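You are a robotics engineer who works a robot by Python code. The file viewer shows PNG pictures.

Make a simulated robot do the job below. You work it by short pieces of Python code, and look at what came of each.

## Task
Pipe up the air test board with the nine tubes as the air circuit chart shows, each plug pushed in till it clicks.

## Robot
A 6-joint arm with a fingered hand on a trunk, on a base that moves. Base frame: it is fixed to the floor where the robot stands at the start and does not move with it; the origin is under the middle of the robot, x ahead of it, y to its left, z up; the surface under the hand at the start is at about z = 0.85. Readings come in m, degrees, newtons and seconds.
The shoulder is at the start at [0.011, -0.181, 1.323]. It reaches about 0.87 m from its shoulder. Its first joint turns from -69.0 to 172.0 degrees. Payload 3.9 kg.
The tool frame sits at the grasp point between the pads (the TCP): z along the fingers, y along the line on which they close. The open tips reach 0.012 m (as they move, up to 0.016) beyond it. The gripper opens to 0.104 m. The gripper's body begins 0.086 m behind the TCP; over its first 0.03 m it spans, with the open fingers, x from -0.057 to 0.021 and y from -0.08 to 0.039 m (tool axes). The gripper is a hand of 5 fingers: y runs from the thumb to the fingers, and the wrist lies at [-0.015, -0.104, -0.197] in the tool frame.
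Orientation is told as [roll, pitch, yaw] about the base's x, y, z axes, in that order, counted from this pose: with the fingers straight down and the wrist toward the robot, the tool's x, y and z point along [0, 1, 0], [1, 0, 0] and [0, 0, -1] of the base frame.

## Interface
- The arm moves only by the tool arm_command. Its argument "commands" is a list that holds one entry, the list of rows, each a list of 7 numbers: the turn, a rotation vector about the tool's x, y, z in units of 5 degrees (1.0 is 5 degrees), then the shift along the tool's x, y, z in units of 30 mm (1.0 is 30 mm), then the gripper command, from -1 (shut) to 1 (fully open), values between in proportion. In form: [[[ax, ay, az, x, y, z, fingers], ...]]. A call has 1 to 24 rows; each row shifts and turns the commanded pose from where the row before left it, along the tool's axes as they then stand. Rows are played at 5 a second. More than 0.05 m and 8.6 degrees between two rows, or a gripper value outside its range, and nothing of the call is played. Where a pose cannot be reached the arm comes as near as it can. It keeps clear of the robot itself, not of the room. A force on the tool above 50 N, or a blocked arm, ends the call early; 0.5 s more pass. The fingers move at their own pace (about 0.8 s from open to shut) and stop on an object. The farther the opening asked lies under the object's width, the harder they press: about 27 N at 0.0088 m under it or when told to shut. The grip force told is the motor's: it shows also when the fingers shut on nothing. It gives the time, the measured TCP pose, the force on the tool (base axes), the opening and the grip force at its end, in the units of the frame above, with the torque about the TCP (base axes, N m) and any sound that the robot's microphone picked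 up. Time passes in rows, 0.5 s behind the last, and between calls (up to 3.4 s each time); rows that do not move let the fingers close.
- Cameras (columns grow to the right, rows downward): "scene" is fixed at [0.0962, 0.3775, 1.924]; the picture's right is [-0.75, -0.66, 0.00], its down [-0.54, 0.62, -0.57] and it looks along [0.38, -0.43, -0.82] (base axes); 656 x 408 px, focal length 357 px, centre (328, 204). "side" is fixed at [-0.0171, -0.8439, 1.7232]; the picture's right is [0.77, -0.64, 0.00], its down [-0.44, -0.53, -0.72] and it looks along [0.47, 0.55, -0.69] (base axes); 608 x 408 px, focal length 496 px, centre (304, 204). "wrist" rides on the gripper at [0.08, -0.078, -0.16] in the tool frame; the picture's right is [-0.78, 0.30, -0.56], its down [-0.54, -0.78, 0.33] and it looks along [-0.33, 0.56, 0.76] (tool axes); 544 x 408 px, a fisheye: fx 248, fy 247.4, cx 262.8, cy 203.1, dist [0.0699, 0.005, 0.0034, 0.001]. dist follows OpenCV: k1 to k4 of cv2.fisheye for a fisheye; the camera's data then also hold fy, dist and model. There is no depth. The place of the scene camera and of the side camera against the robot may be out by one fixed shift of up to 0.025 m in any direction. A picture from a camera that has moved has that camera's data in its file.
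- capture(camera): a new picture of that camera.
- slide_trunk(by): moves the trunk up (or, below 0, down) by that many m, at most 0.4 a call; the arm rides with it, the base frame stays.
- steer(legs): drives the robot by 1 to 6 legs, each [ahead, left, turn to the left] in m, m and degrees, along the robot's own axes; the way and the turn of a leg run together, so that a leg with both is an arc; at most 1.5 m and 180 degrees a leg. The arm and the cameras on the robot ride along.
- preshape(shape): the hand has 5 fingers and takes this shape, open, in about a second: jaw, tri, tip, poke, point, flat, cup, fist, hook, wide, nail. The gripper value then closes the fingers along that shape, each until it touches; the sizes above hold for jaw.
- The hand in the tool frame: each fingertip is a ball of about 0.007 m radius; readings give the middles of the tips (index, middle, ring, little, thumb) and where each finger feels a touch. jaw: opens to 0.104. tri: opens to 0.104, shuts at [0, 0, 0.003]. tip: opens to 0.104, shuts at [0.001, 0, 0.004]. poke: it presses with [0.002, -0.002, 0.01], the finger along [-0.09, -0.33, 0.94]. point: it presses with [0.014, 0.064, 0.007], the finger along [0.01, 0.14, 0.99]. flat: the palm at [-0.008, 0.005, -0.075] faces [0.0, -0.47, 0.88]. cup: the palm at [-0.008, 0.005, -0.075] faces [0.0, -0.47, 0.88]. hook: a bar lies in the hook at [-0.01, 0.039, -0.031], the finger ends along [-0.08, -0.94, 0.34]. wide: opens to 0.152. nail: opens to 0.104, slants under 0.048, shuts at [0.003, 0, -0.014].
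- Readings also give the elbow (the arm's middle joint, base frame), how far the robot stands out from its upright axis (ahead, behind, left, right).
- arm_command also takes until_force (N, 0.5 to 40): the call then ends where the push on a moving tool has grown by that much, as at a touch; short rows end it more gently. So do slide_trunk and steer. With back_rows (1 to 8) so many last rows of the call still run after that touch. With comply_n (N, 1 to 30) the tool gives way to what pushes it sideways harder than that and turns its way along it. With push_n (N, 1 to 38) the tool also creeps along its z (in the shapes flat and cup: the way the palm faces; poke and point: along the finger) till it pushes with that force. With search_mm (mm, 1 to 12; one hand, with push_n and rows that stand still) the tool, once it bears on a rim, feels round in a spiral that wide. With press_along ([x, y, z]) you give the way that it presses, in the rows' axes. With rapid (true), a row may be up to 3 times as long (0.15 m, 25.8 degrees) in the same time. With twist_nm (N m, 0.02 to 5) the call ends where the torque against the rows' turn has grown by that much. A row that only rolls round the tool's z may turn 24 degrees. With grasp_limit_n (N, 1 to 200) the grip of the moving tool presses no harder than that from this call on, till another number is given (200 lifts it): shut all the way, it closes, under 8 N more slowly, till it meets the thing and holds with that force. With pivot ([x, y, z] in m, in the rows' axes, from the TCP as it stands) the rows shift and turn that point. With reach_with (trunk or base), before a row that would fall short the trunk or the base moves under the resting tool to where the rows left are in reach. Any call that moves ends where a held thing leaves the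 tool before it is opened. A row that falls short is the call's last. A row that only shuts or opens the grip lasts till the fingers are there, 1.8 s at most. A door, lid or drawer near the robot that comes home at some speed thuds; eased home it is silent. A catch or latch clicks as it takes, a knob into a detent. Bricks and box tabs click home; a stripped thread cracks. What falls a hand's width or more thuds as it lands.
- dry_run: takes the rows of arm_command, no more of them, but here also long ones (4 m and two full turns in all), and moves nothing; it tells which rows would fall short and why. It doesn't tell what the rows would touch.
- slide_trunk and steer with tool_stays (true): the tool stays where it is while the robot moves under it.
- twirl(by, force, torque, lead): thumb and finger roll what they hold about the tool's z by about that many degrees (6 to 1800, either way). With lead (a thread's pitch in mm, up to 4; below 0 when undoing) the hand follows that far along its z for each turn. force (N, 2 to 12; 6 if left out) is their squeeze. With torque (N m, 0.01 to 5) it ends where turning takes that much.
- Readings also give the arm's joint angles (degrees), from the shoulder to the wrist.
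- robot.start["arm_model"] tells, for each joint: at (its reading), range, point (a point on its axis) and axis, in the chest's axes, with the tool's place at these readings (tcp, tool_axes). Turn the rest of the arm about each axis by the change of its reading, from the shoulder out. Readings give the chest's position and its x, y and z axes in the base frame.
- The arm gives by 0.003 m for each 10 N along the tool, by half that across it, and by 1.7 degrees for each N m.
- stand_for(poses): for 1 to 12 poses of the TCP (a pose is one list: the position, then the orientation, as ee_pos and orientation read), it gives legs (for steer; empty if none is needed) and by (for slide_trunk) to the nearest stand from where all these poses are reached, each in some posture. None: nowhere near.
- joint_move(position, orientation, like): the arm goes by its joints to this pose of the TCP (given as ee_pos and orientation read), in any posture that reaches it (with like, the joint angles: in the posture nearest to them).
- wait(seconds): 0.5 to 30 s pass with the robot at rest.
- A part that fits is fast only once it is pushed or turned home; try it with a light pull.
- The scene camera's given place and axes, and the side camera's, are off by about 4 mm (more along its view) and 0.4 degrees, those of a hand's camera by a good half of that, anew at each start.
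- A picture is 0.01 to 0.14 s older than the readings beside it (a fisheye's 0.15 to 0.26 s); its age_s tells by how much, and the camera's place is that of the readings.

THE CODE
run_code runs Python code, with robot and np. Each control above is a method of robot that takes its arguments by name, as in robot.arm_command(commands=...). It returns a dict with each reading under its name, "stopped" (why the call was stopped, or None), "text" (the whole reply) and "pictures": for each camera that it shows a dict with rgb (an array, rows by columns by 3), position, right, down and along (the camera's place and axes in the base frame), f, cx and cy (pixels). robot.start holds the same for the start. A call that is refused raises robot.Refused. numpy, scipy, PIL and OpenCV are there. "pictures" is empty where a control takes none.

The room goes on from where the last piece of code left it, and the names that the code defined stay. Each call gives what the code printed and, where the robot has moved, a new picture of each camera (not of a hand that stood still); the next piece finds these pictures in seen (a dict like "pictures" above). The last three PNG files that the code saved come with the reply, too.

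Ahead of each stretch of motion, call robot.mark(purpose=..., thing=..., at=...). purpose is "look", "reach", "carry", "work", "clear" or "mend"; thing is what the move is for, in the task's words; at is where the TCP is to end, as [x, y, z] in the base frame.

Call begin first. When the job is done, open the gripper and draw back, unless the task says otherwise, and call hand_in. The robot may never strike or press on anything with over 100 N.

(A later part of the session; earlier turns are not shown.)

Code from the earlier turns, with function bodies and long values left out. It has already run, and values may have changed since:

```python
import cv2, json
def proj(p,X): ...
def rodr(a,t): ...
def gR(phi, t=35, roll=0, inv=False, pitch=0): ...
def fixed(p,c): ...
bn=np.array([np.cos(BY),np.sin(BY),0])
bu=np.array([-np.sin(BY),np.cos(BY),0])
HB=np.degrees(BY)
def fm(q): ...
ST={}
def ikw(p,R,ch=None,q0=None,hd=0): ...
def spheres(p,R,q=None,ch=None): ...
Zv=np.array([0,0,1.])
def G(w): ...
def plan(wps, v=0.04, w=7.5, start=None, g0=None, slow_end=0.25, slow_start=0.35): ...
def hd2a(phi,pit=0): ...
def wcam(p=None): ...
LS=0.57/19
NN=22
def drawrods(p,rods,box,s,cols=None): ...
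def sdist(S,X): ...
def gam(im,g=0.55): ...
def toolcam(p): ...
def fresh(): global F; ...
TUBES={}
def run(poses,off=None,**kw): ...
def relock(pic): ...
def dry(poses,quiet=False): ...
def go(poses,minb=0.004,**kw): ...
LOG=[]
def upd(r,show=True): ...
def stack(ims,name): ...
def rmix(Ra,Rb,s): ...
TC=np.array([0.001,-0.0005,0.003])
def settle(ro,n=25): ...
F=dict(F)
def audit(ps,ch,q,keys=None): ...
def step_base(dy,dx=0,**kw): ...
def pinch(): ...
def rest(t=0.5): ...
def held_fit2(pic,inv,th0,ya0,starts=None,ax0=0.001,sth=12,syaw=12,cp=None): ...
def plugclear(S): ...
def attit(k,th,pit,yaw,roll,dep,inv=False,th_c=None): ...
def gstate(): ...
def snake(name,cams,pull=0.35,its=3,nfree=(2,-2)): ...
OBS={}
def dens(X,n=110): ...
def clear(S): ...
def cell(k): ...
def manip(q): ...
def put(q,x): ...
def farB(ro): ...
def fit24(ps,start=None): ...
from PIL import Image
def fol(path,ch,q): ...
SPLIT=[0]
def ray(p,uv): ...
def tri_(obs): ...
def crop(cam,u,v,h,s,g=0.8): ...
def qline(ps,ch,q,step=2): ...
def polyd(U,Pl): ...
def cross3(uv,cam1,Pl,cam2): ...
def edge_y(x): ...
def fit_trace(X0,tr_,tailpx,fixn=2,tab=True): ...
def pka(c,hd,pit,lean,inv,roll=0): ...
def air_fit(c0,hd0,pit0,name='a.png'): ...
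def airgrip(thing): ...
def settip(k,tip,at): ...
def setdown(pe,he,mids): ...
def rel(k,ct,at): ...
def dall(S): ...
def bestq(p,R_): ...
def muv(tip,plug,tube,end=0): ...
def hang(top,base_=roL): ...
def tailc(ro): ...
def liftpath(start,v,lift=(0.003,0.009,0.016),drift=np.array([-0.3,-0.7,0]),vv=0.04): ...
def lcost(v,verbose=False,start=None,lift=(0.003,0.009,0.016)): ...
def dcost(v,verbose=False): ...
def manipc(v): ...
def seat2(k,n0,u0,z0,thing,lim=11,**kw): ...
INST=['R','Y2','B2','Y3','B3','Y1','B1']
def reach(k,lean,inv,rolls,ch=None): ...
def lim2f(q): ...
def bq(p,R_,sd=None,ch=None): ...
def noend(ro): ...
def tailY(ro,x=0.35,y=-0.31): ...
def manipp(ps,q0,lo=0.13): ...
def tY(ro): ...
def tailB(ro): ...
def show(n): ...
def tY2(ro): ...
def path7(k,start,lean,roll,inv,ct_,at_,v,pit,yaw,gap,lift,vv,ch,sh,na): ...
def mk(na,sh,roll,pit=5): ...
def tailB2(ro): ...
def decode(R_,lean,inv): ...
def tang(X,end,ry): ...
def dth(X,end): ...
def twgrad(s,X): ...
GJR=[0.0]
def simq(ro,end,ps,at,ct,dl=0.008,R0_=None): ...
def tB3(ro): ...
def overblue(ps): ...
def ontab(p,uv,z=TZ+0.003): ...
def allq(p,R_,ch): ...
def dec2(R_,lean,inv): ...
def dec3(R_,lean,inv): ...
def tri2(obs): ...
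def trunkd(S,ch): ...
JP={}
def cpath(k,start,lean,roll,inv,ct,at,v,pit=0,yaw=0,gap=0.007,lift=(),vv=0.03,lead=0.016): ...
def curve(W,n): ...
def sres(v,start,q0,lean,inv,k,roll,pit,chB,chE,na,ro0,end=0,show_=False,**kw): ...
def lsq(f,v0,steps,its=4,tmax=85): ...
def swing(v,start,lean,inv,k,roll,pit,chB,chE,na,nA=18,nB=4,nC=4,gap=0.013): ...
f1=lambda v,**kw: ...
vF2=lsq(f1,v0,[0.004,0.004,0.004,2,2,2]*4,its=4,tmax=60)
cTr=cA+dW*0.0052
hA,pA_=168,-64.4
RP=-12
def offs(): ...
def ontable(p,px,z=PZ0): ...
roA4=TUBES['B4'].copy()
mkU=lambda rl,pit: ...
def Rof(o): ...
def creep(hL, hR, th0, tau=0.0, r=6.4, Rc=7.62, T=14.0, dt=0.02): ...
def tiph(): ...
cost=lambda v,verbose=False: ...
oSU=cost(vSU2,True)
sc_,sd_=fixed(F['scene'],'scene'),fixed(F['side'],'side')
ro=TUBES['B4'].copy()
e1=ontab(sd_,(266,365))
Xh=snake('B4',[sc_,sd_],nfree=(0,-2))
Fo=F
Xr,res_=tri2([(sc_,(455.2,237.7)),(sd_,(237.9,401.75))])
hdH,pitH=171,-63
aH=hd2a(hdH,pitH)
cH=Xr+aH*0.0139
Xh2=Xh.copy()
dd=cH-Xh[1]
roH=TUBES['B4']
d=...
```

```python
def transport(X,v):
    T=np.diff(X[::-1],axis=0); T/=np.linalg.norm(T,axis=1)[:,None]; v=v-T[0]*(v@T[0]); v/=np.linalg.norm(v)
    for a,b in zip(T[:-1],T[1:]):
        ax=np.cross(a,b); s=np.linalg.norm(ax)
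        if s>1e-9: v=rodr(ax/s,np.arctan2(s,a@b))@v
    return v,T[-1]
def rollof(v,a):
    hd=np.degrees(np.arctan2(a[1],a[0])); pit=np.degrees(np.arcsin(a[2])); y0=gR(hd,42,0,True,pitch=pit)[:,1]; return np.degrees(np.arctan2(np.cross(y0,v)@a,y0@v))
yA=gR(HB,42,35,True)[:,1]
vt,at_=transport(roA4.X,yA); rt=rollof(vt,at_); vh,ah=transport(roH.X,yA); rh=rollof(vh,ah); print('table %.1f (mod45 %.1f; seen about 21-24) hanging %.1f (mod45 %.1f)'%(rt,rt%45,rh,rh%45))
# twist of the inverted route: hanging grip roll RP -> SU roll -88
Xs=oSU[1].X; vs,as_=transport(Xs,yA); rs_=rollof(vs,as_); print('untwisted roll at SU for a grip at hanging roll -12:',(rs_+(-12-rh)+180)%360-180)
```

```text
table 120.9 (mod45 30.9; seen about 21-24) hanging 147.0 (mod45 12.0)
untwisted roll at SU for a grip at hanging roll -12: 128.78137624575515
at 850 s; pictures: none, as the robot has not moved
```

```python
OBX=np.concatenate([dens(TUBES[k].X,50) for k in INST]); bl=np.array([[5.,5,5]]); GJR[0]=0.6; JP.clear(); SPLIT[0]=0
chS=np.array([-0.07,0.015,ST['ch'][2]]); RP=4; LI_=42; stH=pka(cH,hdH,pitH,LI_,True,RP); qHg=ikw(*stH,chS,put(ST['q'],np.array([-35,25,117,-25,-80,130.])))[0]; print(fm(qHg))
roH.tw=None; RS_=-93
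f1=lambda v,**kw: sres(v,stH,qHg,LI_,True,'SU',RS_,4,chS,chS,3,roH,nA=15,nB=0,nC=9,**kw)
v0=vF2.copy().reshape(4,6); v0[0,:3]+=[0.012,0.014,0.01]; v0[0,4]+=8; v0[1,:3]+=[0.008,0.02,0.01]; v0[2,:3]+=[0,0.035,0.01]; v0[3,:3]+=[0,0.048,0.005]; v0=v0.ravel()
vG1=lsq(f1,v0,[0.004,0.004,0.004,2,2,2]*4,its=6,tmax=80); print(vG1.round(3).tolist()); oG1=f1(vG1,show_=True); print(np.degrees(oG1[1].tw['th']))
```

```text
[-36, 26, 116, -23, -80, 131]
start 18.87
0 6.62 17s
1 6.44 32s
2 5.95 42s
3 5.70 53s
4 5.52 63s
5 5.48 75s
[0.135, -0.463, 0.826, 222.213, 17.462, -10.215, 0.19, -0.523, 0.994, 243.367, 6.696, 75.11, 0.3, -0.51, 1.148, 298.817, -50.068, 87.532, 0.478, -0.479, 1.2, 356.961, -101.262, 38.514]
[ 0.16  -0.442  0.781] [198  19 -43] [-34, 28, 119, -28, -88, 105] m0.27 tab55 trunk105/59 tubes213 M [ 7 -1] blue 8078
[ 0.153 -0.456  0.814] [211  21 -22] [-32, 27, 120, -36, -93, 80] m0.28 tab41 trunk100/60 tubes221 M [ -2 -16] blue 8078
[ 0.151 -0.47   0.848] [219  21  -2] [-29, 25, 118, -47, -94, 57] m0.32 tab30 trunk95/61 tubes230 M [  0 -19] blue 8078
[ 0.155 -0.483  0.882] [225  19  18] [-26, 25, 114, -57, -93, 40] m0.37 tab29 trunk93/64 tubes220 M [  2 -18] blue 8078
[ 0.165 -0.495  0.917] [228  18  36] [-24, 26, 109, -67, -91, 27] m0.41 tab36 trunk97/77 tubes205 M [  0 -18] blue 8078
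[ 0.178 -0.506  0.951] [231  17  53] [-24, 29, 106, -75, -89, 17] m0.43 tab44 trunk108/97 tubes191 M [ -1 -18] blue 8078
[ 0.194 -0.513  0.985] [235  14  65] [-23, 33, 104, -78, -88, 9] m0.41 tab43 trunk122/120 tubes175 M [  1 -20] blue 8078
[ 0.212 -0.517  1.019] [240  10  74] [-23, 37, 104, -80, -86, 2] m0.39 tab37 trunk138/138 tubes160 M [  0 -16] blue 8078
[ 0.232 -0.518  1.052] [246   3  80] [-21, 41, 105, -79, -85, -5] m0.36 tab33 trunk153/153 tubes145 M [  0 -12] blue 8078
[ 0.255 -0.515  1.084] [254  -5  83] [-17, 42, 106, -79, -83, -12] m0.34 tab36 trunk168/163 tubes132 M [ 1 -6] blue 8078
[ 0.28  -0.512  1.112] [284 -35  85] [-12, 42, 106, -77, -79, -19] m0.34 tab52 trunk181/167 tubes119 M [ 2 -3] blue 8078
[ 0.309 -0.508  1.135] [328 -78  83] [-7, 42, 107, -75, -74, -29] m0.33 tab74 trunk192/168 tubes104 M [ 2 -1] blue 8078
[ 0.34  -0.503  1.155] [346 -95  76] [-2, 40, 107, -71, -68, -41] m0.34 tab97 trunk205/161 tubes89 M [ 2 -2] blue 8078
[ 0.374 -0.497  1.17 ] [ 352 -100   68] [4, 36, 108, -64, -63, -57] m0.35 tab113 trunk221/150 tubes73 M [ 2 -3] blue 8078
[ 0.411 -0.491  1.18 ] [ 354 -101   57] [12, 31, 108, -55, -60, -78] m0.35 tab122 trunk242/130 tubes62 M [ 1 -6] blue 8078
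[ 0.446 -0.486  1.189] [ 355 -101   48] [20, 26, 107, -45, -61, -98] m0.36 tab123 trunk269/108 tubes54 M [ 0 -9] blue 8064
[ 0.479 -0.482  1.196] [ 356 -100   39] [28, 22, 104, -38, -65, -114] m0.38 tab118 trunk301/96 tubes48 M [  0 -11] blue 8039
[ 0.511 -0.48   1.201] [356 -99  30] [36, 19, 100, -34, -70, -125] m0.39 tab112 trunk335/97 tubes46 M [ -1 -13] blue 8018
[ 0.541 -0.479  1.203] [356 -97  23] [43, 16, 93, -32, -74, -133] m0.40 tab120 trunk371/108 tubes46 M [ -1 -15] blue 8000
[ 0.568 -0.478  1.205] [356 -96  16] [51, 14, 85, -31, -78, -138] m0.40 tab140 trunk407/124 tubes49 M [ -1 -17] blue 7985
[ 0.591 -0.478  1.206] [356 -94  11] [56, 13, 76, -30, -79, -141] m0.39 tab164 trunk437/142 tubes52 M [ -1 -18] blue 7973
[ 0.609 -0.479  1.207] [356 -94   7] [61, 12, 69, -30, -80, -143] m0.37 tab187 trunk461/159 tubes53 M [ -1 -19] blue 7964
[ 0.623 -0.479  1.207] [356 -93   5] [65, 12, 63, -31, -79, -143] m0.34 tab205 trunk477/172 tubes54 M [ -1 -19] blue 7957
[ 0.631 -0.479  1.207] [356 -93   4] [67, 11, 59, -31, -78, -143] m0.32 tab216 trunk486/180 tubes53 M [ -1 -18] blue 7952
112.77478220101013
at 850 s; pictures: a.png
```

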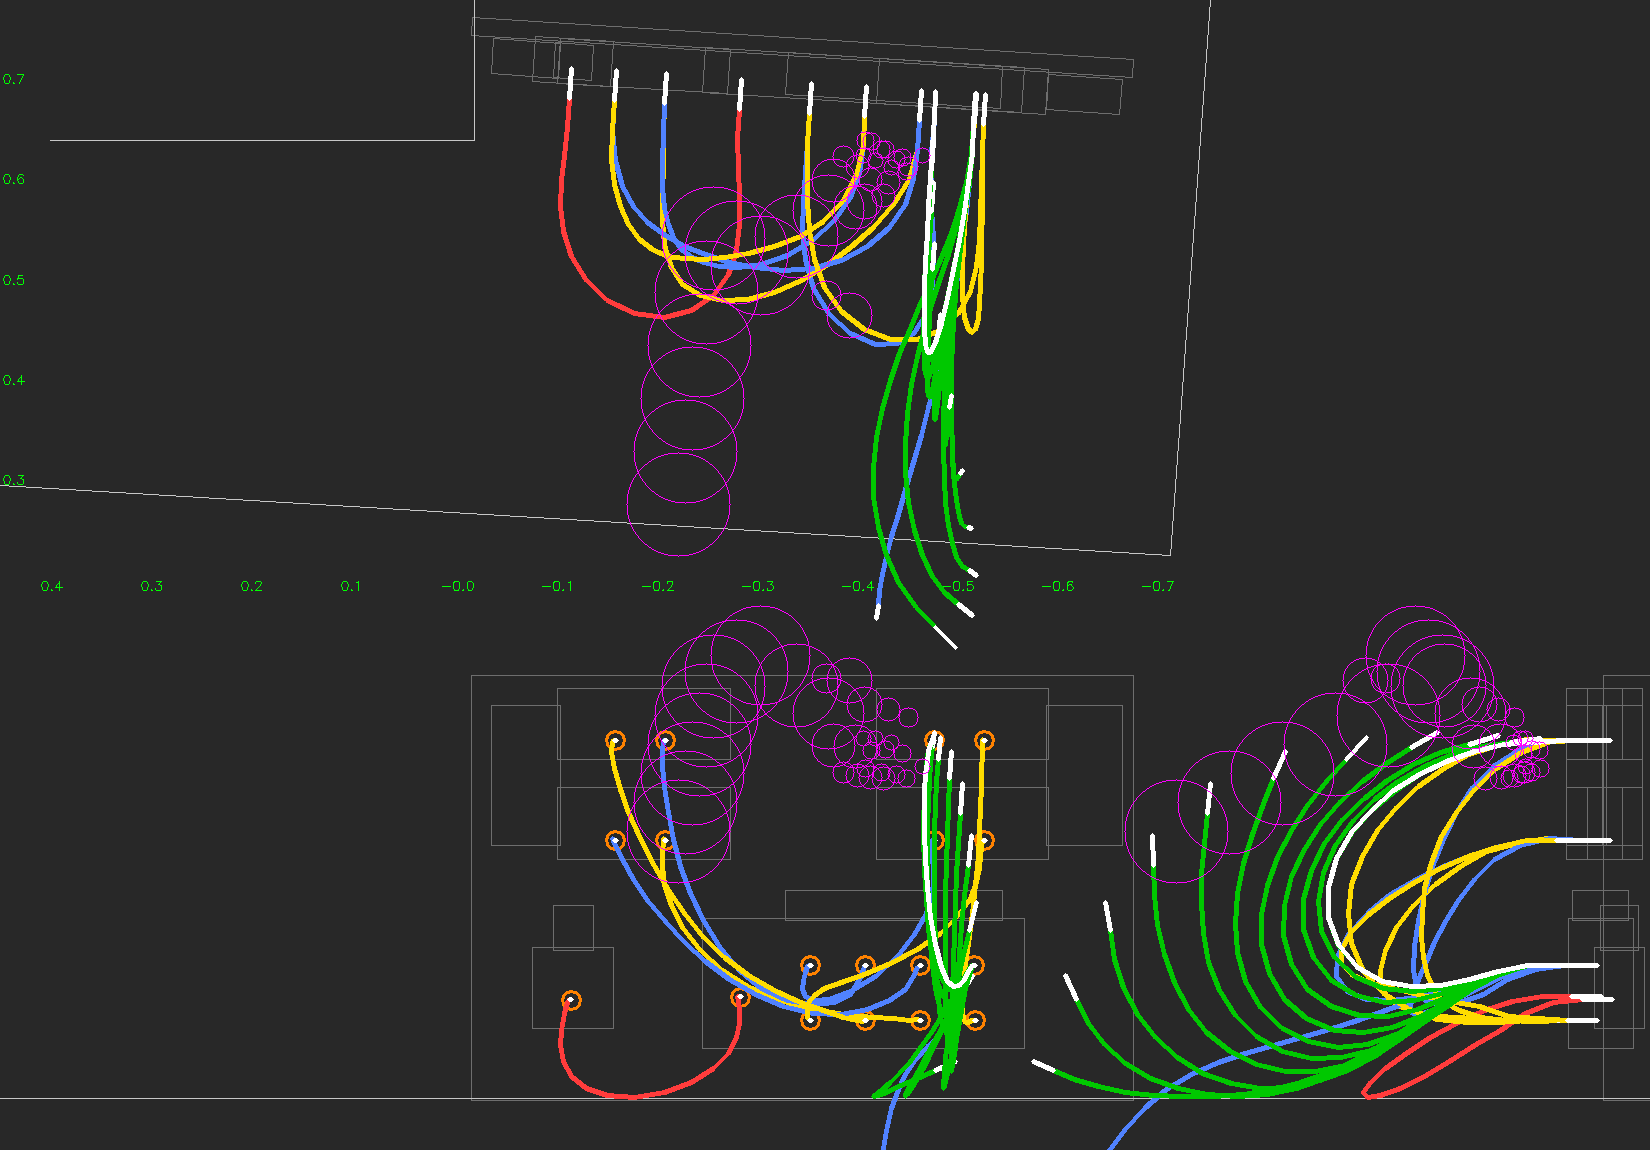

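```python
d=chS-ST['ch']; d[2]=0; print(d)
for s in np.linspace(0,1,3):
    c2=ST['ch']+d*s; S=spheres(ST['p']+d*s,ST['R'],ST['q'],c2); q2=ikw(ST['p'],ST['R'],c2,ST['q'])[0]; S2=spheres(ST['p'],ST['R'],q2,c2)
    print('ride',{n:int(sdist(S,t.X)*1000) for n,t in TUBES.items() if sdist(S,t.X)<0.05},'stay',fm(q2),{n:int(sdist(S2,t.X)*1000) for n,t in TUBES.items() if sdist(S2,t.X)<0.05})
pG,RG=pka(cH,hdH,pitH,43,True,5); uG=-RG[:,2]-aH*(-RG[:,2]@aH); uG/=np.linalg.norm(uG); pP=pG+uG*0.028
qP,e=ikw(pP,RG,chS,qHg); S=spheres(pP,RG,qP,chS); print(fm(qP),e,trunkd(S,chS).min(),clear(S))
psT=jplan2((ST['p'],ST['R']),q2,pP,RG,qP,chS,m=3,init=[0.42,-0.43,1.17, 0.24,-0.38,0.98, 0.15,-0.38,0.82],updir=np.array([-0.2,0.4,0.9]),up=0.03,margin=0.028,g=0.028,lead=-bn*0.025+Zv*0.008-bu*0.005,its=30)
psT=fit24(psT); q=q2.copy(); o=[]; mt=[]
for p,R_,g in psT: q,e=ikw(p,R_,chS,q); S=spheres(p,R_,q,chS); o.append(int(trunkd(S,chS).min()*1000)); mt.append((clear(S)[1],manip(q),min(sdist(S,t.X) for t in TUBES.values())))
print(o,len(psT),np.min(mt,0),(np.array(mt)[:,2]*1000).astype(int))
```

```text
[-0.0134  0.0394  0.    ]
ride {'Y2': 37, 'B3': 22, 'Y3': 37} stay [49, 14, 55, -108, -57, 104] {'Y2': 38, 'B3': 22, 'Y3': 38}
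ride {'Y2': 24, 'B2': 40, 'B3': 5, 'Y3': 23} stay [51, 15, 51, -109, -56, 107] {'Y2': 40, 'B3': 22, 'Y3': 40}
ride {'Y2': 11, 'B2': 28, 'B3': -11, 'Y3': 7} stay [53, 17, 47, -110, -55, 111] {'Y2': 41, 'B3': 22, 'Y3': 41}
[-40, 27, 121, -24, -83, 132] 3.197115603696101e-06 0.04783112392949738 (np.float64(0.4008063079318381), np.float64(0.0852471084564356))
cost 6.12 len 0.68 min manip 0.244
rows 17 err 0.0000 margin 17 maxdq 13 board 0.066 table 0.034 plugs 0.060 j2 18 j4 57 end [-40, 27, 121, -24, -83, 132] {}
0 [ 0.599 -0.483  1.207] [48, 18, 57, -102, -56, 104] {'B3': 31}
2 [ 0.526 -0.478  1.161] [32, 19, 81, -82, -60, 93] {'Y2': 32, 'B3': 37}
4 [ 0.466 -0.46   1.1  ] [18, 20, 97, -71, -65, 90] {}
6 [ 0.404 -0.445  1.04 ] [4, 20, 108, -67, -70, 94] {}
8 [ 0.338 -0.439  0.983] [-8, 19, 116, -63, -78, 99] {}
10 [ 0.279 -0.432  0.926] [-15, 18, 121, -53, -88, 104] {}
12 [ 0.224 -0.418  0.865] [-23, 19, 126, -40, -94, 111] {'B4': 37}
14 [ 0.167 -0.412  0.802] [-36, 25, 126, -27, -90, 125] {'B4': 39}
16 [ 0.149 -0.421  0.761] [-40, 27, 121, -24, -83, 132] {'B4': 34}
[127, 109, 92, 79, 72, 72, 68, 62, 55, 47, 41, 38, 34, 36, 35, 41, 47] 17 [0.0337 0.244  0.0278] [31 27 32 40 56 53 55 72 94 79 61 46 37 36 39 39 34]
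at 850 s; pictures: none, as the robot has not moved
```

```python
robot.mark(purpose='mend',thing='blue tube plug hanging over the table edge',at=pP.tolist())
p_0=ST['p'].copy(); r=step_base(float(d[1]),float(d[0]),tool_stays=True); print(r['stopped'],ST['p']-p_0,ST['ch'],ST['hd'])
if not r['stopped']:
    dp=ST['p']-p_0; n_=len(psT); psX=[(p+dp*max(0,1-(i+1)/4),R_,g) for i,(p,R_,g) in enumerate(psT)]
    audit(psX,ST['ch'],ST['q']); okd=dry(psX,True); print(okd)
    if okd:
        r=go(psX,grasp_limit_n=10)
        if r and not r['stopped']:
            rest(); fresh(); relock(F['wrist']); gstate(); cA,hA,pA_,rA=air_fit(cH,hdH,pitH)
```

```text
t 852.2 p [0.6295, -0.4784, 1.2087] o [53.1, -79.1, -114.4] F [0.1, -0.2, 0.0] w 0.0002 19.9 q [49, 13, 56, -108, -57, 104] | stops so far: 1, the hardest at 84 N / stopped in leg 1: the held thing left the tool; the commanded pose is now the measured one
base [-0.0394, -0.0224, -0.2] [-0.0566, -0.0244, 1.2329]
stopped in leg 1: the held thing left the tool; the commanded pose is now the measured one [ 0.0001  0.0002 -0.0001] [-0.0566 -0.0244  1.2329] -0.2
at 852 s; pictures: scene, wrist, side
```

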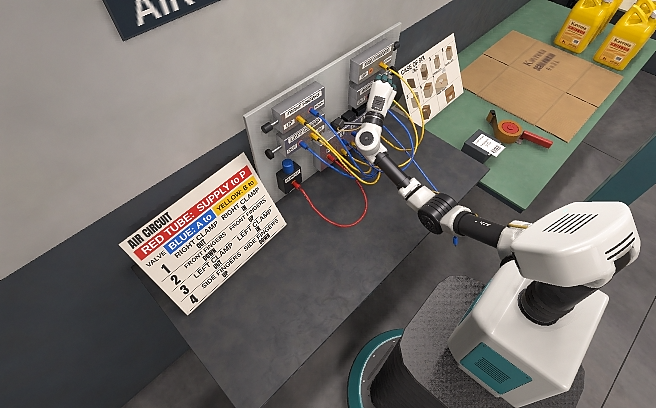

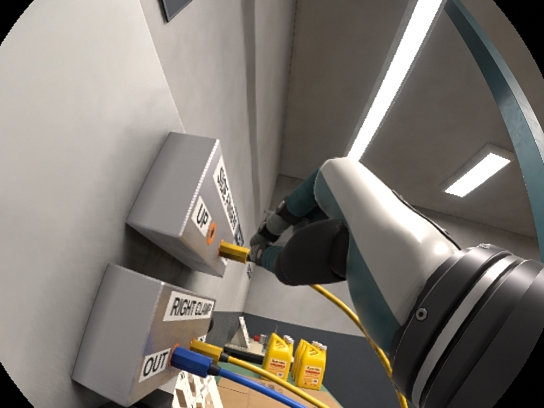

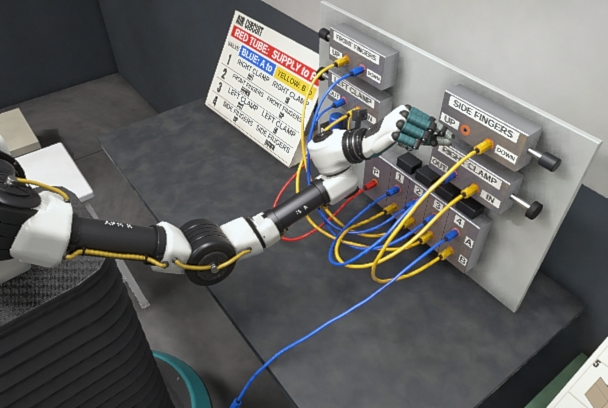

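```python
robot.mark(purpose='mend',thing='blue tube plug hanging over the table edge',at=pP.tolist())
p_0=ST['p'].copy(); r=step_base(float(d[1]),float(d[0]),tool_stays=True); print(r['stopped'],ST['p']-p_0,ST['ch'],ST['hd'])
if not r['stopped']:
    dp=ST['p']-p_0; n_=len(psT); psX=[(p+dp*max(0,1-(i+1)/4),R_,g) for i,(p,R_,g) in enumerate(psT)]
    audit(psX,ST['ch'],ST['q']); okd=dry(psX,True); print(okd)
    if okd:
        r=go(psX,grasp_limit_n=10)
        if r and not r['stopped']:
            rest(); fresh(); relock(F['wrist']); gstate(); cA,hA,pA_,rA=air_fit(cH,hdH,pitH)
```

```text
t 854.1 p [0.6289, -0.4785, 1.2089] o [53.3, -79.1, -114.2] F [0.2, -0.8, 0.3] w 0.0002 19.7 q [53, 17, 48, -110, -55, 110] | stops so far: 1, the hardest at 84 N
base [-0.0535, 0.0138, -0.1] [-0.0703, 0.0133, 1.2332]
None [-0.0006 -0.0001  0.0002] [-0.0703  0.0133  1.2332] -0.1
rows 17 err 0.0000 margin 17 maxdq 13 board 0.066 table 0.034 plugs 0.060 j2 18 j4 58 end [-40, 27, 121, -24, -83, 132] {}
True
rows 17 ikerr 0.0000 limit margin 17 maxdq 13 board 0.066 table 0.034 min j4 58 min|j6| 56 end [-40, 27, 121, -24, -83, 132]
t 858.5 p [0.148, -0.422, 0.7607] o [20.2, -2.5, -103.5] F [0.3, 0.1, -0.2] w 0.0277 0.0 q [-39, 26, 121, -24, -83, 131] | joints allow a turn about the tool's z of: [40.0, -70.0] / stops so far: 1, the hardest at 84 N
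   off goal mm [-0.9 -0.5 -0.3] deg [-0.3 -0.1 -0. ]
t 859.0 w 27.7 g 0.2 tips 44.1 [ 0.9 22.3  4.4] [ -0.4 -21.8   3.4] None
0.151 [ 0.1745 -0.433   0.7405] [161.3 -63.7  13.7]
0.125 [ 0.1749 -0.4312  0.7452] [163.7 -64.5  14.8]
0.107 [ 0.1752 -0.429   0.7502] [164.6 -65.   15. ]
0.178 [ 0.175  -0.431   0.7456] [163.4 -65.2  39.2]
at 859 s; pictures: scene, wrist, side, a.png
```

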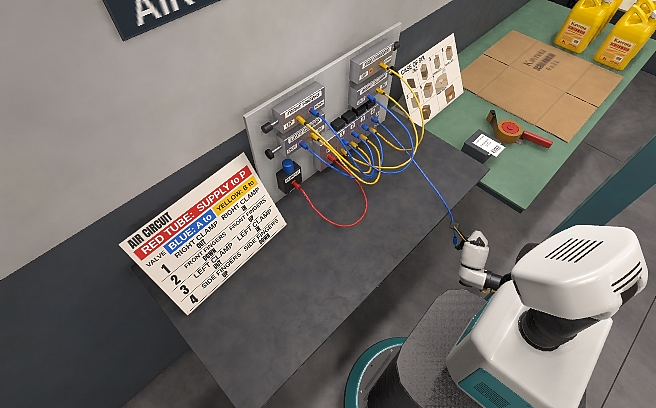

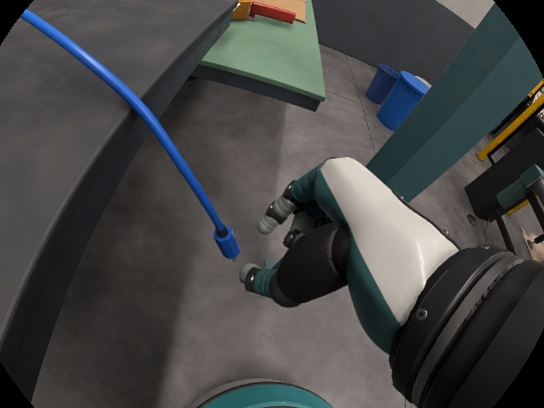

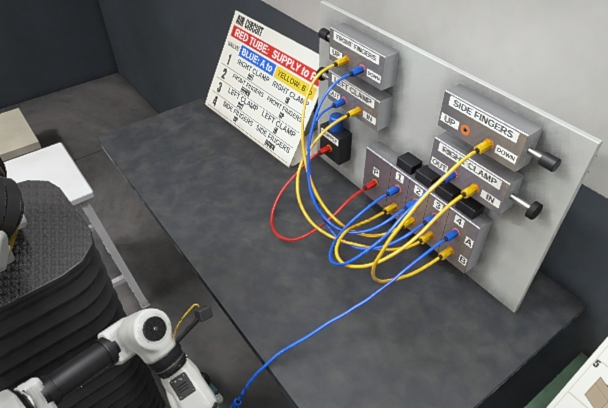

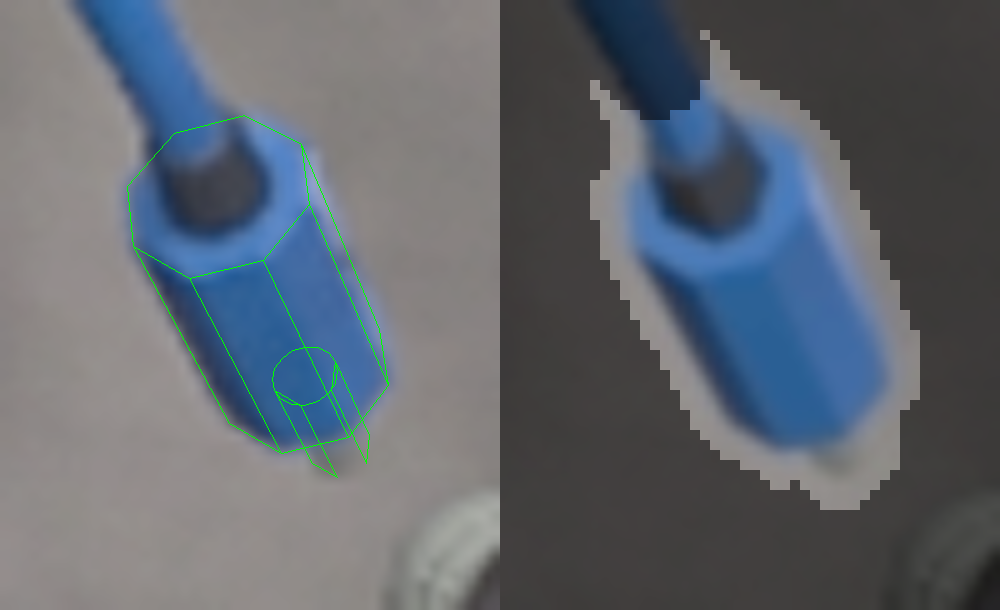

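```python
cA,hA,pA_,rA=air_fit(cA,hA,pA_); wc=wcam(F['wrist']); dW=(cA-wc['position']); dW/=np.linalg.norm(dW); obs1=(np.array(wc['position']),dW.copy())
aA=hd2a(hA,pA_); sd_=fixed(F['side'],'side'); dS=ray(sd_,np.array([237.9,401.75])); print(tri_([obs1,(np.array(sd_['position'])+aA*0.0139,dS)]),cA,dW,TC)
cTr=cA+dW*0.0032; RP=rA%45; print(cTr,hA,pA_,RP)
pG,RG=pka(cTr,hA,pA_,42,True,RP); q,e=ikw(pG,RG,ST['ch'],ST['q']); S=spheres(pG,RG,q,ST['ch']); print(fm(q),manip(q),trunkd(S,ST['ch']).min(),clear(S))
Xh2=TUBES['B4'].X.copy(); dd=cTr-Xh2[1]; Xh2[:7]+=dd*np.array([1,1,0.85,0.65,0.45,0.25,0.1])[:,None]; Xh2[0]=cTr+aA*LS; TUBES['B4'].X=Xh2; roH=TUBES['B4']
uG=-RG[:,2]-aA*(-RG[:,2]@aA); uG/=np.linalg.norm(uG)
ps=plan([(pG+uG*0.018,rmix(ST['R'],RG,0.75),G(0.027)),(pG+uG*0.008,RG,G(0.027)),(pG,RG,G(0.027))],v=0.012,w=5); print(len(ps),[int(sdist(spheres(p,R_),Xh2[:8])*1000) for p,R_,g in ps])
if 8<RP<22 and trunkd(S,ST['ch']).min()>0.025:
    robot.mark(purpose='mend',thing='blue tube plug hanging over the table edge',at=[float(x) for x in pG])
    r=go(ps)
    if r and not r['stopped']:
        rest(); fresh(); relock(F['wrist']); gstate()
        cA2,hA2,pA2,rA2=air_fit(cTr,hA,pA_); wc=wcam(F['wrist']); d2=cA2-wc['position']; d2/=np.linalg.norm(d2); print(tri_([obs1,(np.array(wc['position']),d2)]),np.degrees(np.arccos(d2@obs1[1])))
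        c_t=ST['R'].T@(cA2-ST['p']); a_t=ST['R'].T@hd2a(hA2,pA2); print('tool',(c_t*1000).round(1),'th %.1f ya %.1f'%(np.degrees(np.arctan2(a_t[2],-a_t[0])),np.degrees(np.arcsin(a_t[1]))),'prior',(ST['R'].T@(cTr-ST['p'])*1000).round(1))
```

```text
0.108 [ 0.1754 -0.4286  0.7511] [165.4 -65.4  14.2]
0.109 [ 0.1753 -0.429   0.7502] [165.3 -65.3  15.3]
0.107 [ 0.1753 -0.4293  0.7496] [165.4 -65.4  15.8]
0.104 [ 0.1754 -0.4285  0.7513] [164.9 -65.2  14.7]
(array([ 0.1752, -0.4292,  0.7498]), [0.0, 0.0]) [ 0.1754 -0.4285  0.7513] [-0.0765 -0.4093 -0.9092] [ 0.001  -0.0005  0.003 ]
[ 0.1751 -0.4299  0.7484] 164.93125854635198 -65.22139474087903 14.680045934248469
[-26, 17, 111, -33, -91, 135] 0.37509984166845495 0.033603596357534744 (np.float64(0.36698682218787304), np.float64(0.0519742894486707))
6 [32, 29, 25, 21, 17, 15]
rows 6 ikerr 0.0000 limit margin 24 maxdq 3 board 0.367 table 0.052 min j4 111 min|j6| 85 end [-26, 17, 111, -33, -91, 135]
t 860.7 p [0.1738, -0.428, 0.7494] o [23.6, -5.7, -118.5] F [0.6, -0.6, -0.3] w 0.0264 0.1 q [-26, 16, 111, -33, -92, 134] | joints allow a turn about the tool's z of: [40.0, -120.0] / stops so far: 1, the hardest at 84 N
   off goal mm [ 0.7  1.1 -1.3] deg [ 0.5  0.1 -0.1]
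t 861.2 w 26.4 g 0.0 tips 43.1 [-0.8 21.3  3.8] [ -0.4 -21.8   3.4] None
0.186 [ 0.1754 -0.4301  0.7475] [162.9 -64.2  12.2]
0.186 [ 0.1758 -0.4299  0.7485] [164.4 -64.6  14. ]
0.187 [ 0.1763 -0.4292  0.7499] [164.6 -64.6  13.4]
0.188 [ 0.1761 -0.4294  0.7493] [164.5 -64.7  14.5]
(array([ 0.1749, -0.4309,  0.7459]), [0.0, 0.0]) 12.320672129447217
tool [-0.2  1.   0.6] th 41.0 ya -0.2 prior [-0.2  1.  -0.4]
at 861 s; pictures: scene, wrist, side, a.png
```

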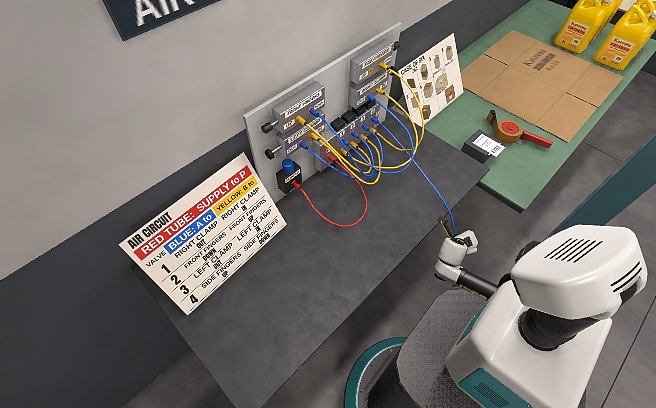

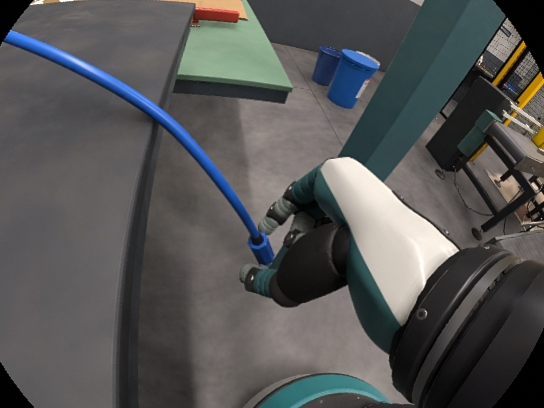

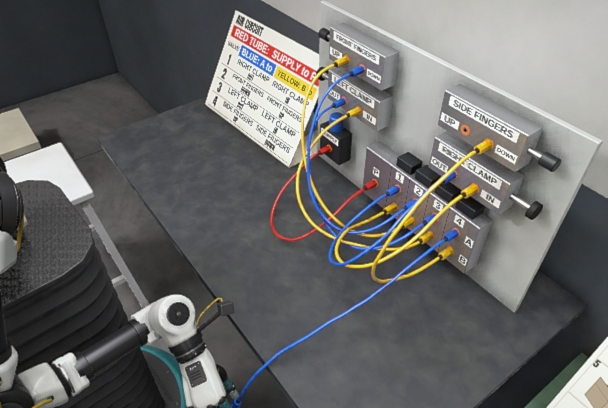

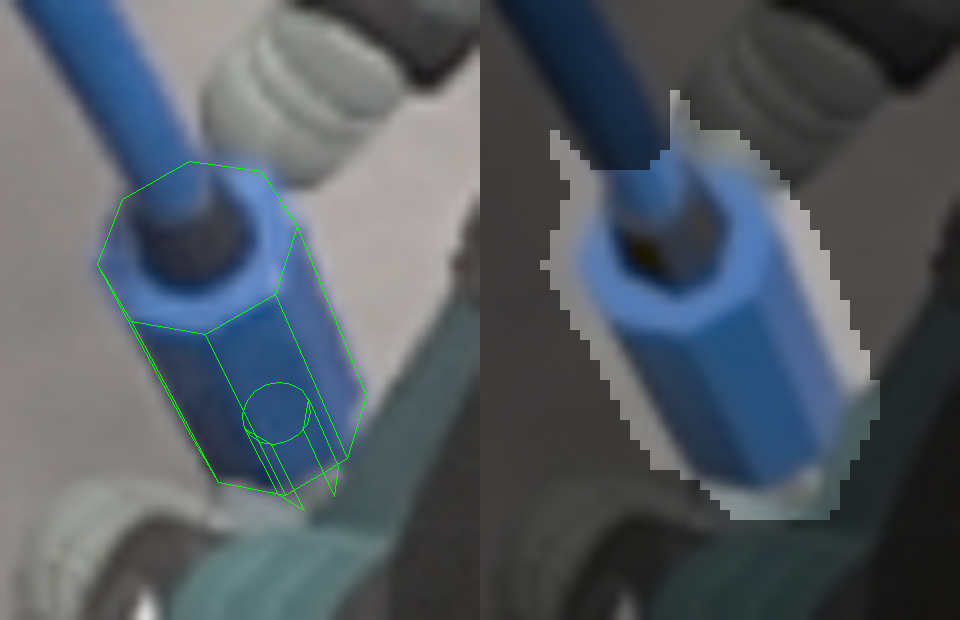

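```python
tc=toolcam(F['wrist']); box=(228,205,300,295); s=11
ft=np.array([r_['fingertips'] for r_ in LOG if 'fingertips' in r_ and r_.get('shape')=='tip' and abs(r_['grip_width']-0.0265)<0.0017 and r_['finger_force']<0.5]); print(len(ft),(ft.mean(0)[[0,4]]*1000).round(2),(ft.std(0)[[0,4]]*1000).round(2))
fh=np.array([r_['fingertips'] for r_ in LOG if 'fingertips' in r_ and r_.get('shape')=='tip' and 0.0115<r_['grip_width']<0.0145 and r_['finger_force']>4 and r_['ee_pos'][2]>0.87]); print(len(fh),(fh.mean(0)[[0,4]]*1000).round(2),(fh.std(0)[[0,4]]*1000).round(2))
im=cv2.resize(gam(F['wrist']['rgb'][box[1]:box[3],box[0]:box[2]],0.7),None,fx=s,fy=s,interpolation=cv2.INTER_CUBIC)
for X in ft.mean(0)[[0,4]]:
    v=X-np.array(tc['position']); v/=np.linalg.norm(v); e1=np.cross(v,[0,1,0]); e1/=np.linalg.norm(e1); e2=np.cross(v,e1); C=np.array([X+0.007*(np.cos(t)*e1+np.sin(t)*e2) for t in np.linspace(0,6.283,40)])
    cv2.polylines(im,[np.round((proj(tc,C)-box[:2])*s).astype(np.int32)],True,(255,0,255),1)
Image.fromarray(im).save('a.png')
print([ (i,list(LOG[i]['pictures'].keys()) if LOG[i].get('pictures') else None) for i in (339,340,341,342)])
```

```text
77 [[  0.13  20.44   4.03]
 [ -0.07 -21.18   2.99]] [[0.54 0.78 0.5 ]
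 [0.36 0.68 0.44]]
96 [[  1.17  12.32   3.71]
 [  0.5  -12.43   2.42]] [[1.29 1.47 0.55]
 [1.38 1.05 0.57]]
[(339, None), (340, None), (341, None), (342, None)]
at 861 s; pictures: a.png
```

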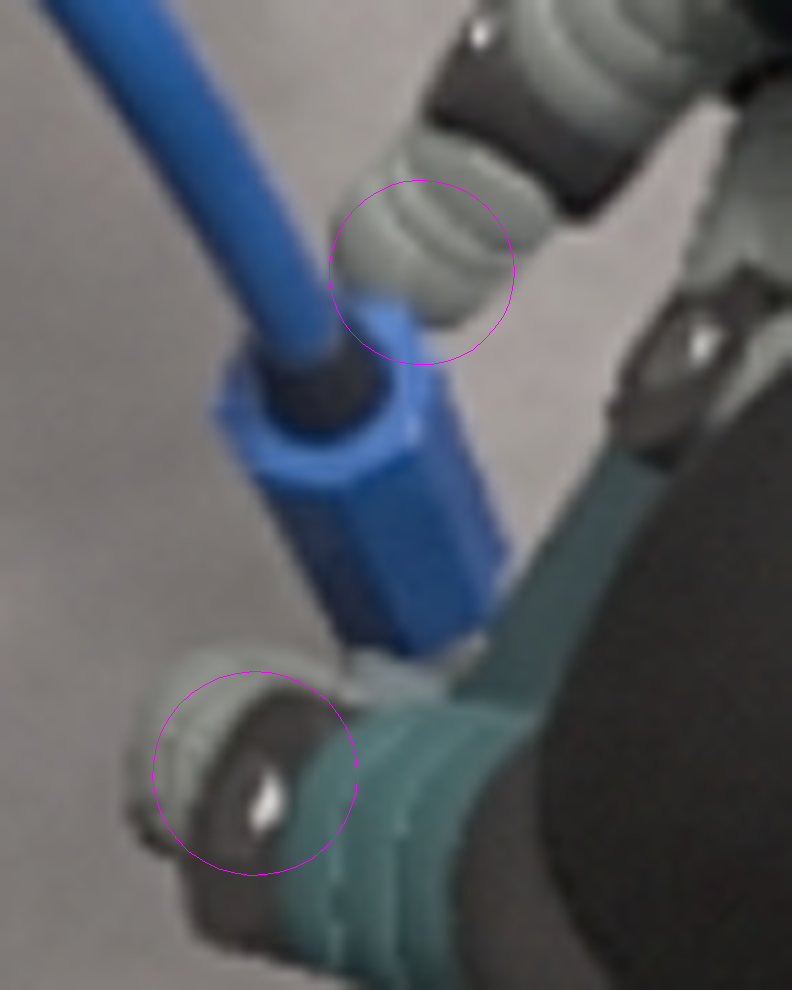

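```python
dn_=np.array([0.656,0,0.755]); al_=np.array([-0.755,0,0.656])
pG2=ST['p']+ST['R']@(-0.0022*dn_-0.0004*al_+np.array([0,0.0004,0])); RG2=ST['R'].copy()
ps=[(pG2,RG2,G(w_)) for w_ in (0.022,0.0175,0.0135)]+[(pG2,RG2,-1),(pG2,RG2,-1)]
robot.mark(purpose='mend',thing='blue tube plug hanging over the table edge',at=[float(x) for x in pG2])
r=run(ps,grasp_limit_n=11); gstate(); print(offs())
rest(); gstate(); print(offs()); fresh(); (ct,at),im=held_fit2(F['wrist'],True,42,0,cp=pinch()); stack([im],'b.png'); print(ct*1000,at,'down',ct@dn_*1000,'pinch down',pinch()@dn_*1000)
```

```text
t 863.0 p [0.1738, -0.4286, 0.7499] o [23.6, -5.6, -118.5] F [0.0, -0.8, -0.1] w 0.0133 10.4 q [-26, 16, 111, -33, -92, 134] | mean force: [0.07, 0.18, -0.01] / touch: [[0.0012, 0.008, 0.0029], -, -, -, [0.0002, -0.007, 0.0024]] / joints allow a turn about the tool's z of: [40.0, -120.0] / stops so far: 1, the hardest at 84 N
   off goal mm [-0.3 -0.1  0.6] deg [0.1 0.  0.1]
t 863.0 w 13.3 g 10.4 tips 25.7 [ 1.3 12.6  2.9] [ -0.1 -13.1   1.7] [[0.0012, 0.008, 0.0029], -, -, -, [0.0002, -0.007, 0.0024]]
[0.1 0.4]
t 863.5 w 13.3 g 10.7 tips 25.7 [ 1.3 12.6  2.9] [ -0.1 -13.1   1.7] [[0.0005, 0.0072, 0.0034], -, -, -, [0.0002, -0.0072, 0.0022]]
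[-0.2  0.5]
held [ 1.1  0.8  1.  42.2  0.9 -3.7] cost 0.156 [(1.0, 41.9, 0.4), (1.0, 42.1, 0.7), (1.0, 42.0, 0.8), (1.01, 42.8, 1.9)]
[1.1115 0.7869 0.9764] [-0.7407  0.0165  0.6717] down 1.4663101117382253 pinch down 2.1300999999999997
at 863 s; pictures: scene, wrist, side, b.png
```

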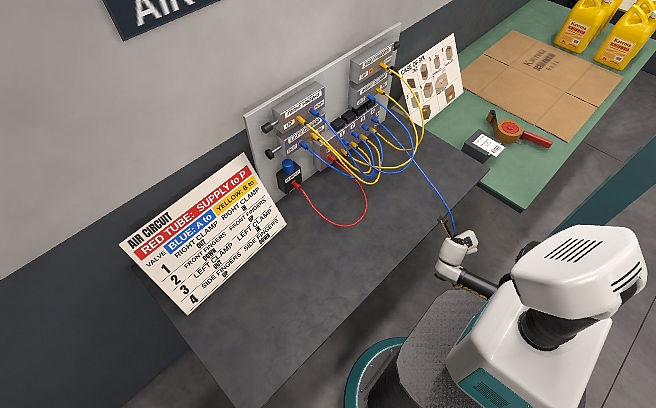

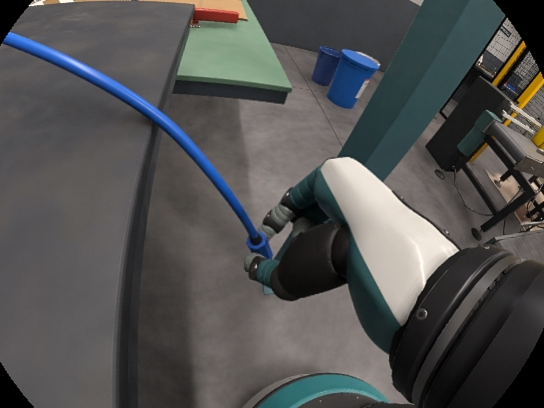

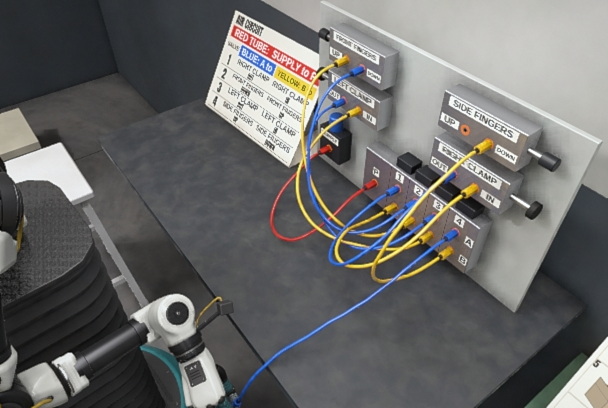

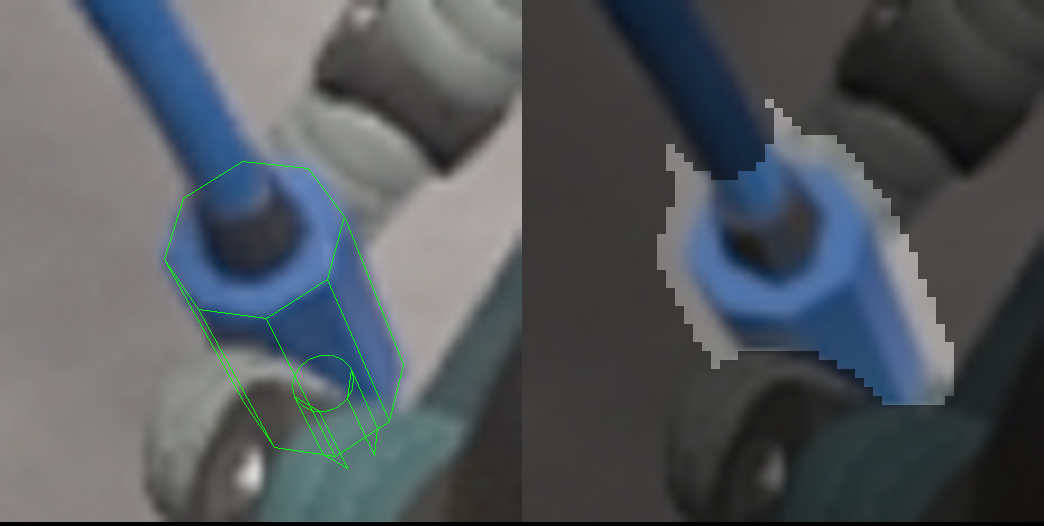

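```python
stH=(ST['p'].copy(),ST['R'].copy()); qHg=ST['q'].copy(); chS=ST['ch'].copy(); roH.tw=None
f1=lambda v,**kw: sres(v,stH,qHg,42,True,'SU',RS_,4,chS,chS,3,roH,nA=15,nB=0,nC=9,**kw)
v0=vG1.copy(); v0[4]+=5
vG2=lsq(f1,v0,[0.004,0.004,0.004,2,2,2]*4,its=4,tmax=60); print(vG2.round(3).tolist())
roH.tw=None; oG=cc6('B4',0,'SU',stH,42,True,chS,vG2,RS_,pit=4,q0=qHg,gap=0.013,cap=(14,42),lift=(),tw=0.0,vv=0.035,ro0=roH,verbose=True); qline(oG[0],chS,qHg,2)
```

```text
start 8.05
0 5.63 15s
1 5.50 28s
2 5.49 41s
3 5.49 58s
[0.136, -0.467, 0.828, 225.732, 19.784, -10.567, 0.191, -0.523, 0.992, 243.426, 6.348, 74.841, 0.3, -0.51, 1.147, 298.9, -50.069, 87.6, 0.478, -0.48, 1.199, 356.963, -101.048, 38.415]
cost 5.85 len 0.79 pen 0.00 hook 0.00 (up 0.001 hard 0.06) hand 0.00
 pivot [6, 7, 7, 4, -1, 0, 0, 0, 1, 2, 3, 4, 5, 4, 3, 1, -1, -1, -1, -2, 1, 0, 0, 1, 2, 2, 2, 1, 1, 0, 0, -1, -1, -1, -1, -1, -1, -1] 
 other [-1, -3, -5, -7, -10, -19, -16, -16, -16, -18, -18, -19, -18, -19, -19, -19, -19, -18, -18, -21, -18, -14, -10, -5, -2, -1, -1, -3, -5, -7, -9, -11, -13, -15, -16, -18, -19, -18] far end [ 0.657 -0.523  0.985 -3.679]
 twist [-3, -5, -5, -5, -5, -2, 4, 6, 8, 10, 10, 10, 11, 13, 15, 18, 22, 25, 29, 34, 41, 43, 44, 46, 47, 49, 52, 56, 59, 63, 67, 71, 74, 78, 81, 85, 87, 88]
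 hand-tube [201, 200, 200, 202, 204, 208, 214, 220, 224, 228, 232, 232, 226, 220, 214, 208, 202, 196, 188, 178, 166, 152, 140, 128, 117, 103, 88, 75, 65, 59, 53, 48, 45, 46, 49, 52, 54, 53] 
 plug-tube [324, 322, 320, 318, 315, 313, 310, 308, 305, 302, 298, 294, 290, 285, 280, 275, 269, 262, 253, 244, 231, 217, 198, 181, 163, 145, 126, 109, 94, 80, 68, 57, 49, 43, 40, 39, 39, 39] 
 tip [398, 403, 406, 409, 412, 416, 419, 423, 426, 431, 435, 439, 444, 449, 454, 460, 455, 449, 443, 434, 422, 407, 389, 366, 342, 316, 285, 253, 223, 195, 166, 138, 110, 83, 59, 43, 24, 10] 
 own tube [60, 59, 58, 56, 53, 51, 51, 50, 49, 48, 48, 47, 47, 46, 45, 43, 42, 42, 42, 42, 44, 45, 46, 48, 50, 50, 50, 50, 49, 49, 48, 47, 47, 46, 46, 46, 45, 46] []
rows 38 err 0.0000 margin 22 maxdq 15 board 0.029 table 0.029 plugs 0.053 j2 11 j4 58 end [67, 11, 58, -31, -78, -142] {}
0 [ 0.17 -0.43  0.75] [-27, 18, 112, -33, -92, 131] e0.000 m0.37
2 [ 0.16 -0.44  0.77] [-28, 20, 113, -35, -93, 117] e0.000 m0.35
4 [ 0.16 -0.45  0.79] [-29, 21, 115, -38, -93, 103] e0.000 m0.34
6 [ 0.16 -0.45  0.81] [-29, 23, 116, -42, -93, 89] e0.000 m0.33
8 [ 0.15 -0.46  0.83] [-30, 24, 116, -45, -93, 75] e0.000 m0.33
10 [ 0.15 -0.47  0.85] [-29, 25, 116, -50, -92, 61] e0.000 m0.34
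12 [ 0.15 -0.48  0.87] [-28, 26, 115, -55, -92, 47] e0.000 m0.35
14 [ 0.16 -0.49  0.9 ] [-27, 26, 113, -62, -91, 35] e0.000 m0.38
16 [ 0.17 -0.5   0.93] [-25, 27, 109, -69, -90, 25] e0.000 m0.41
18 [ 0.18 -0.51  0.96] [-24, 30, 105, -75, -88, 16] e0.000 m0.42
20 [ 0.2  -0.52  1.  ] [-23, 35, 104, -79, -87, 5] e0.000 m0.40
22 [ 0.24 -0.52  1.06] [-19, 41, 105, -79, -84, -7] e0.000 m0.36
24 [ 0.29 -0.51  1.11] [-11, 42, 106, -77, -78, -21] e0.000 m0.34
26 [ 0.34 -0.5   1.15] [-1, 39, 107, -71, -67, -41] e0.000 m0.34
28 [ 0.4  -0.49  1.18] [9, 33, 108, -58, -60, -69] e0.000 m0.35
30 [ 0.45 -0.49  1.19] [21, 26, 107, -44, -61, -100] e0.000 m0.36
32 [ 0.51 -0.48  1.2 ] [35, 19, 100, -35, -69, -123] e0.000 m0.39
34 [ 0.56 -0.48  1.2 ] [49, 15, 86, -31, -77, -137] e0.000 m0.40
36 [ 0.62 -0.48  1.21] [64, 12, 64, -31, -79, -143] e0.000 m0.35
at 863 s; pictures: a.png
```

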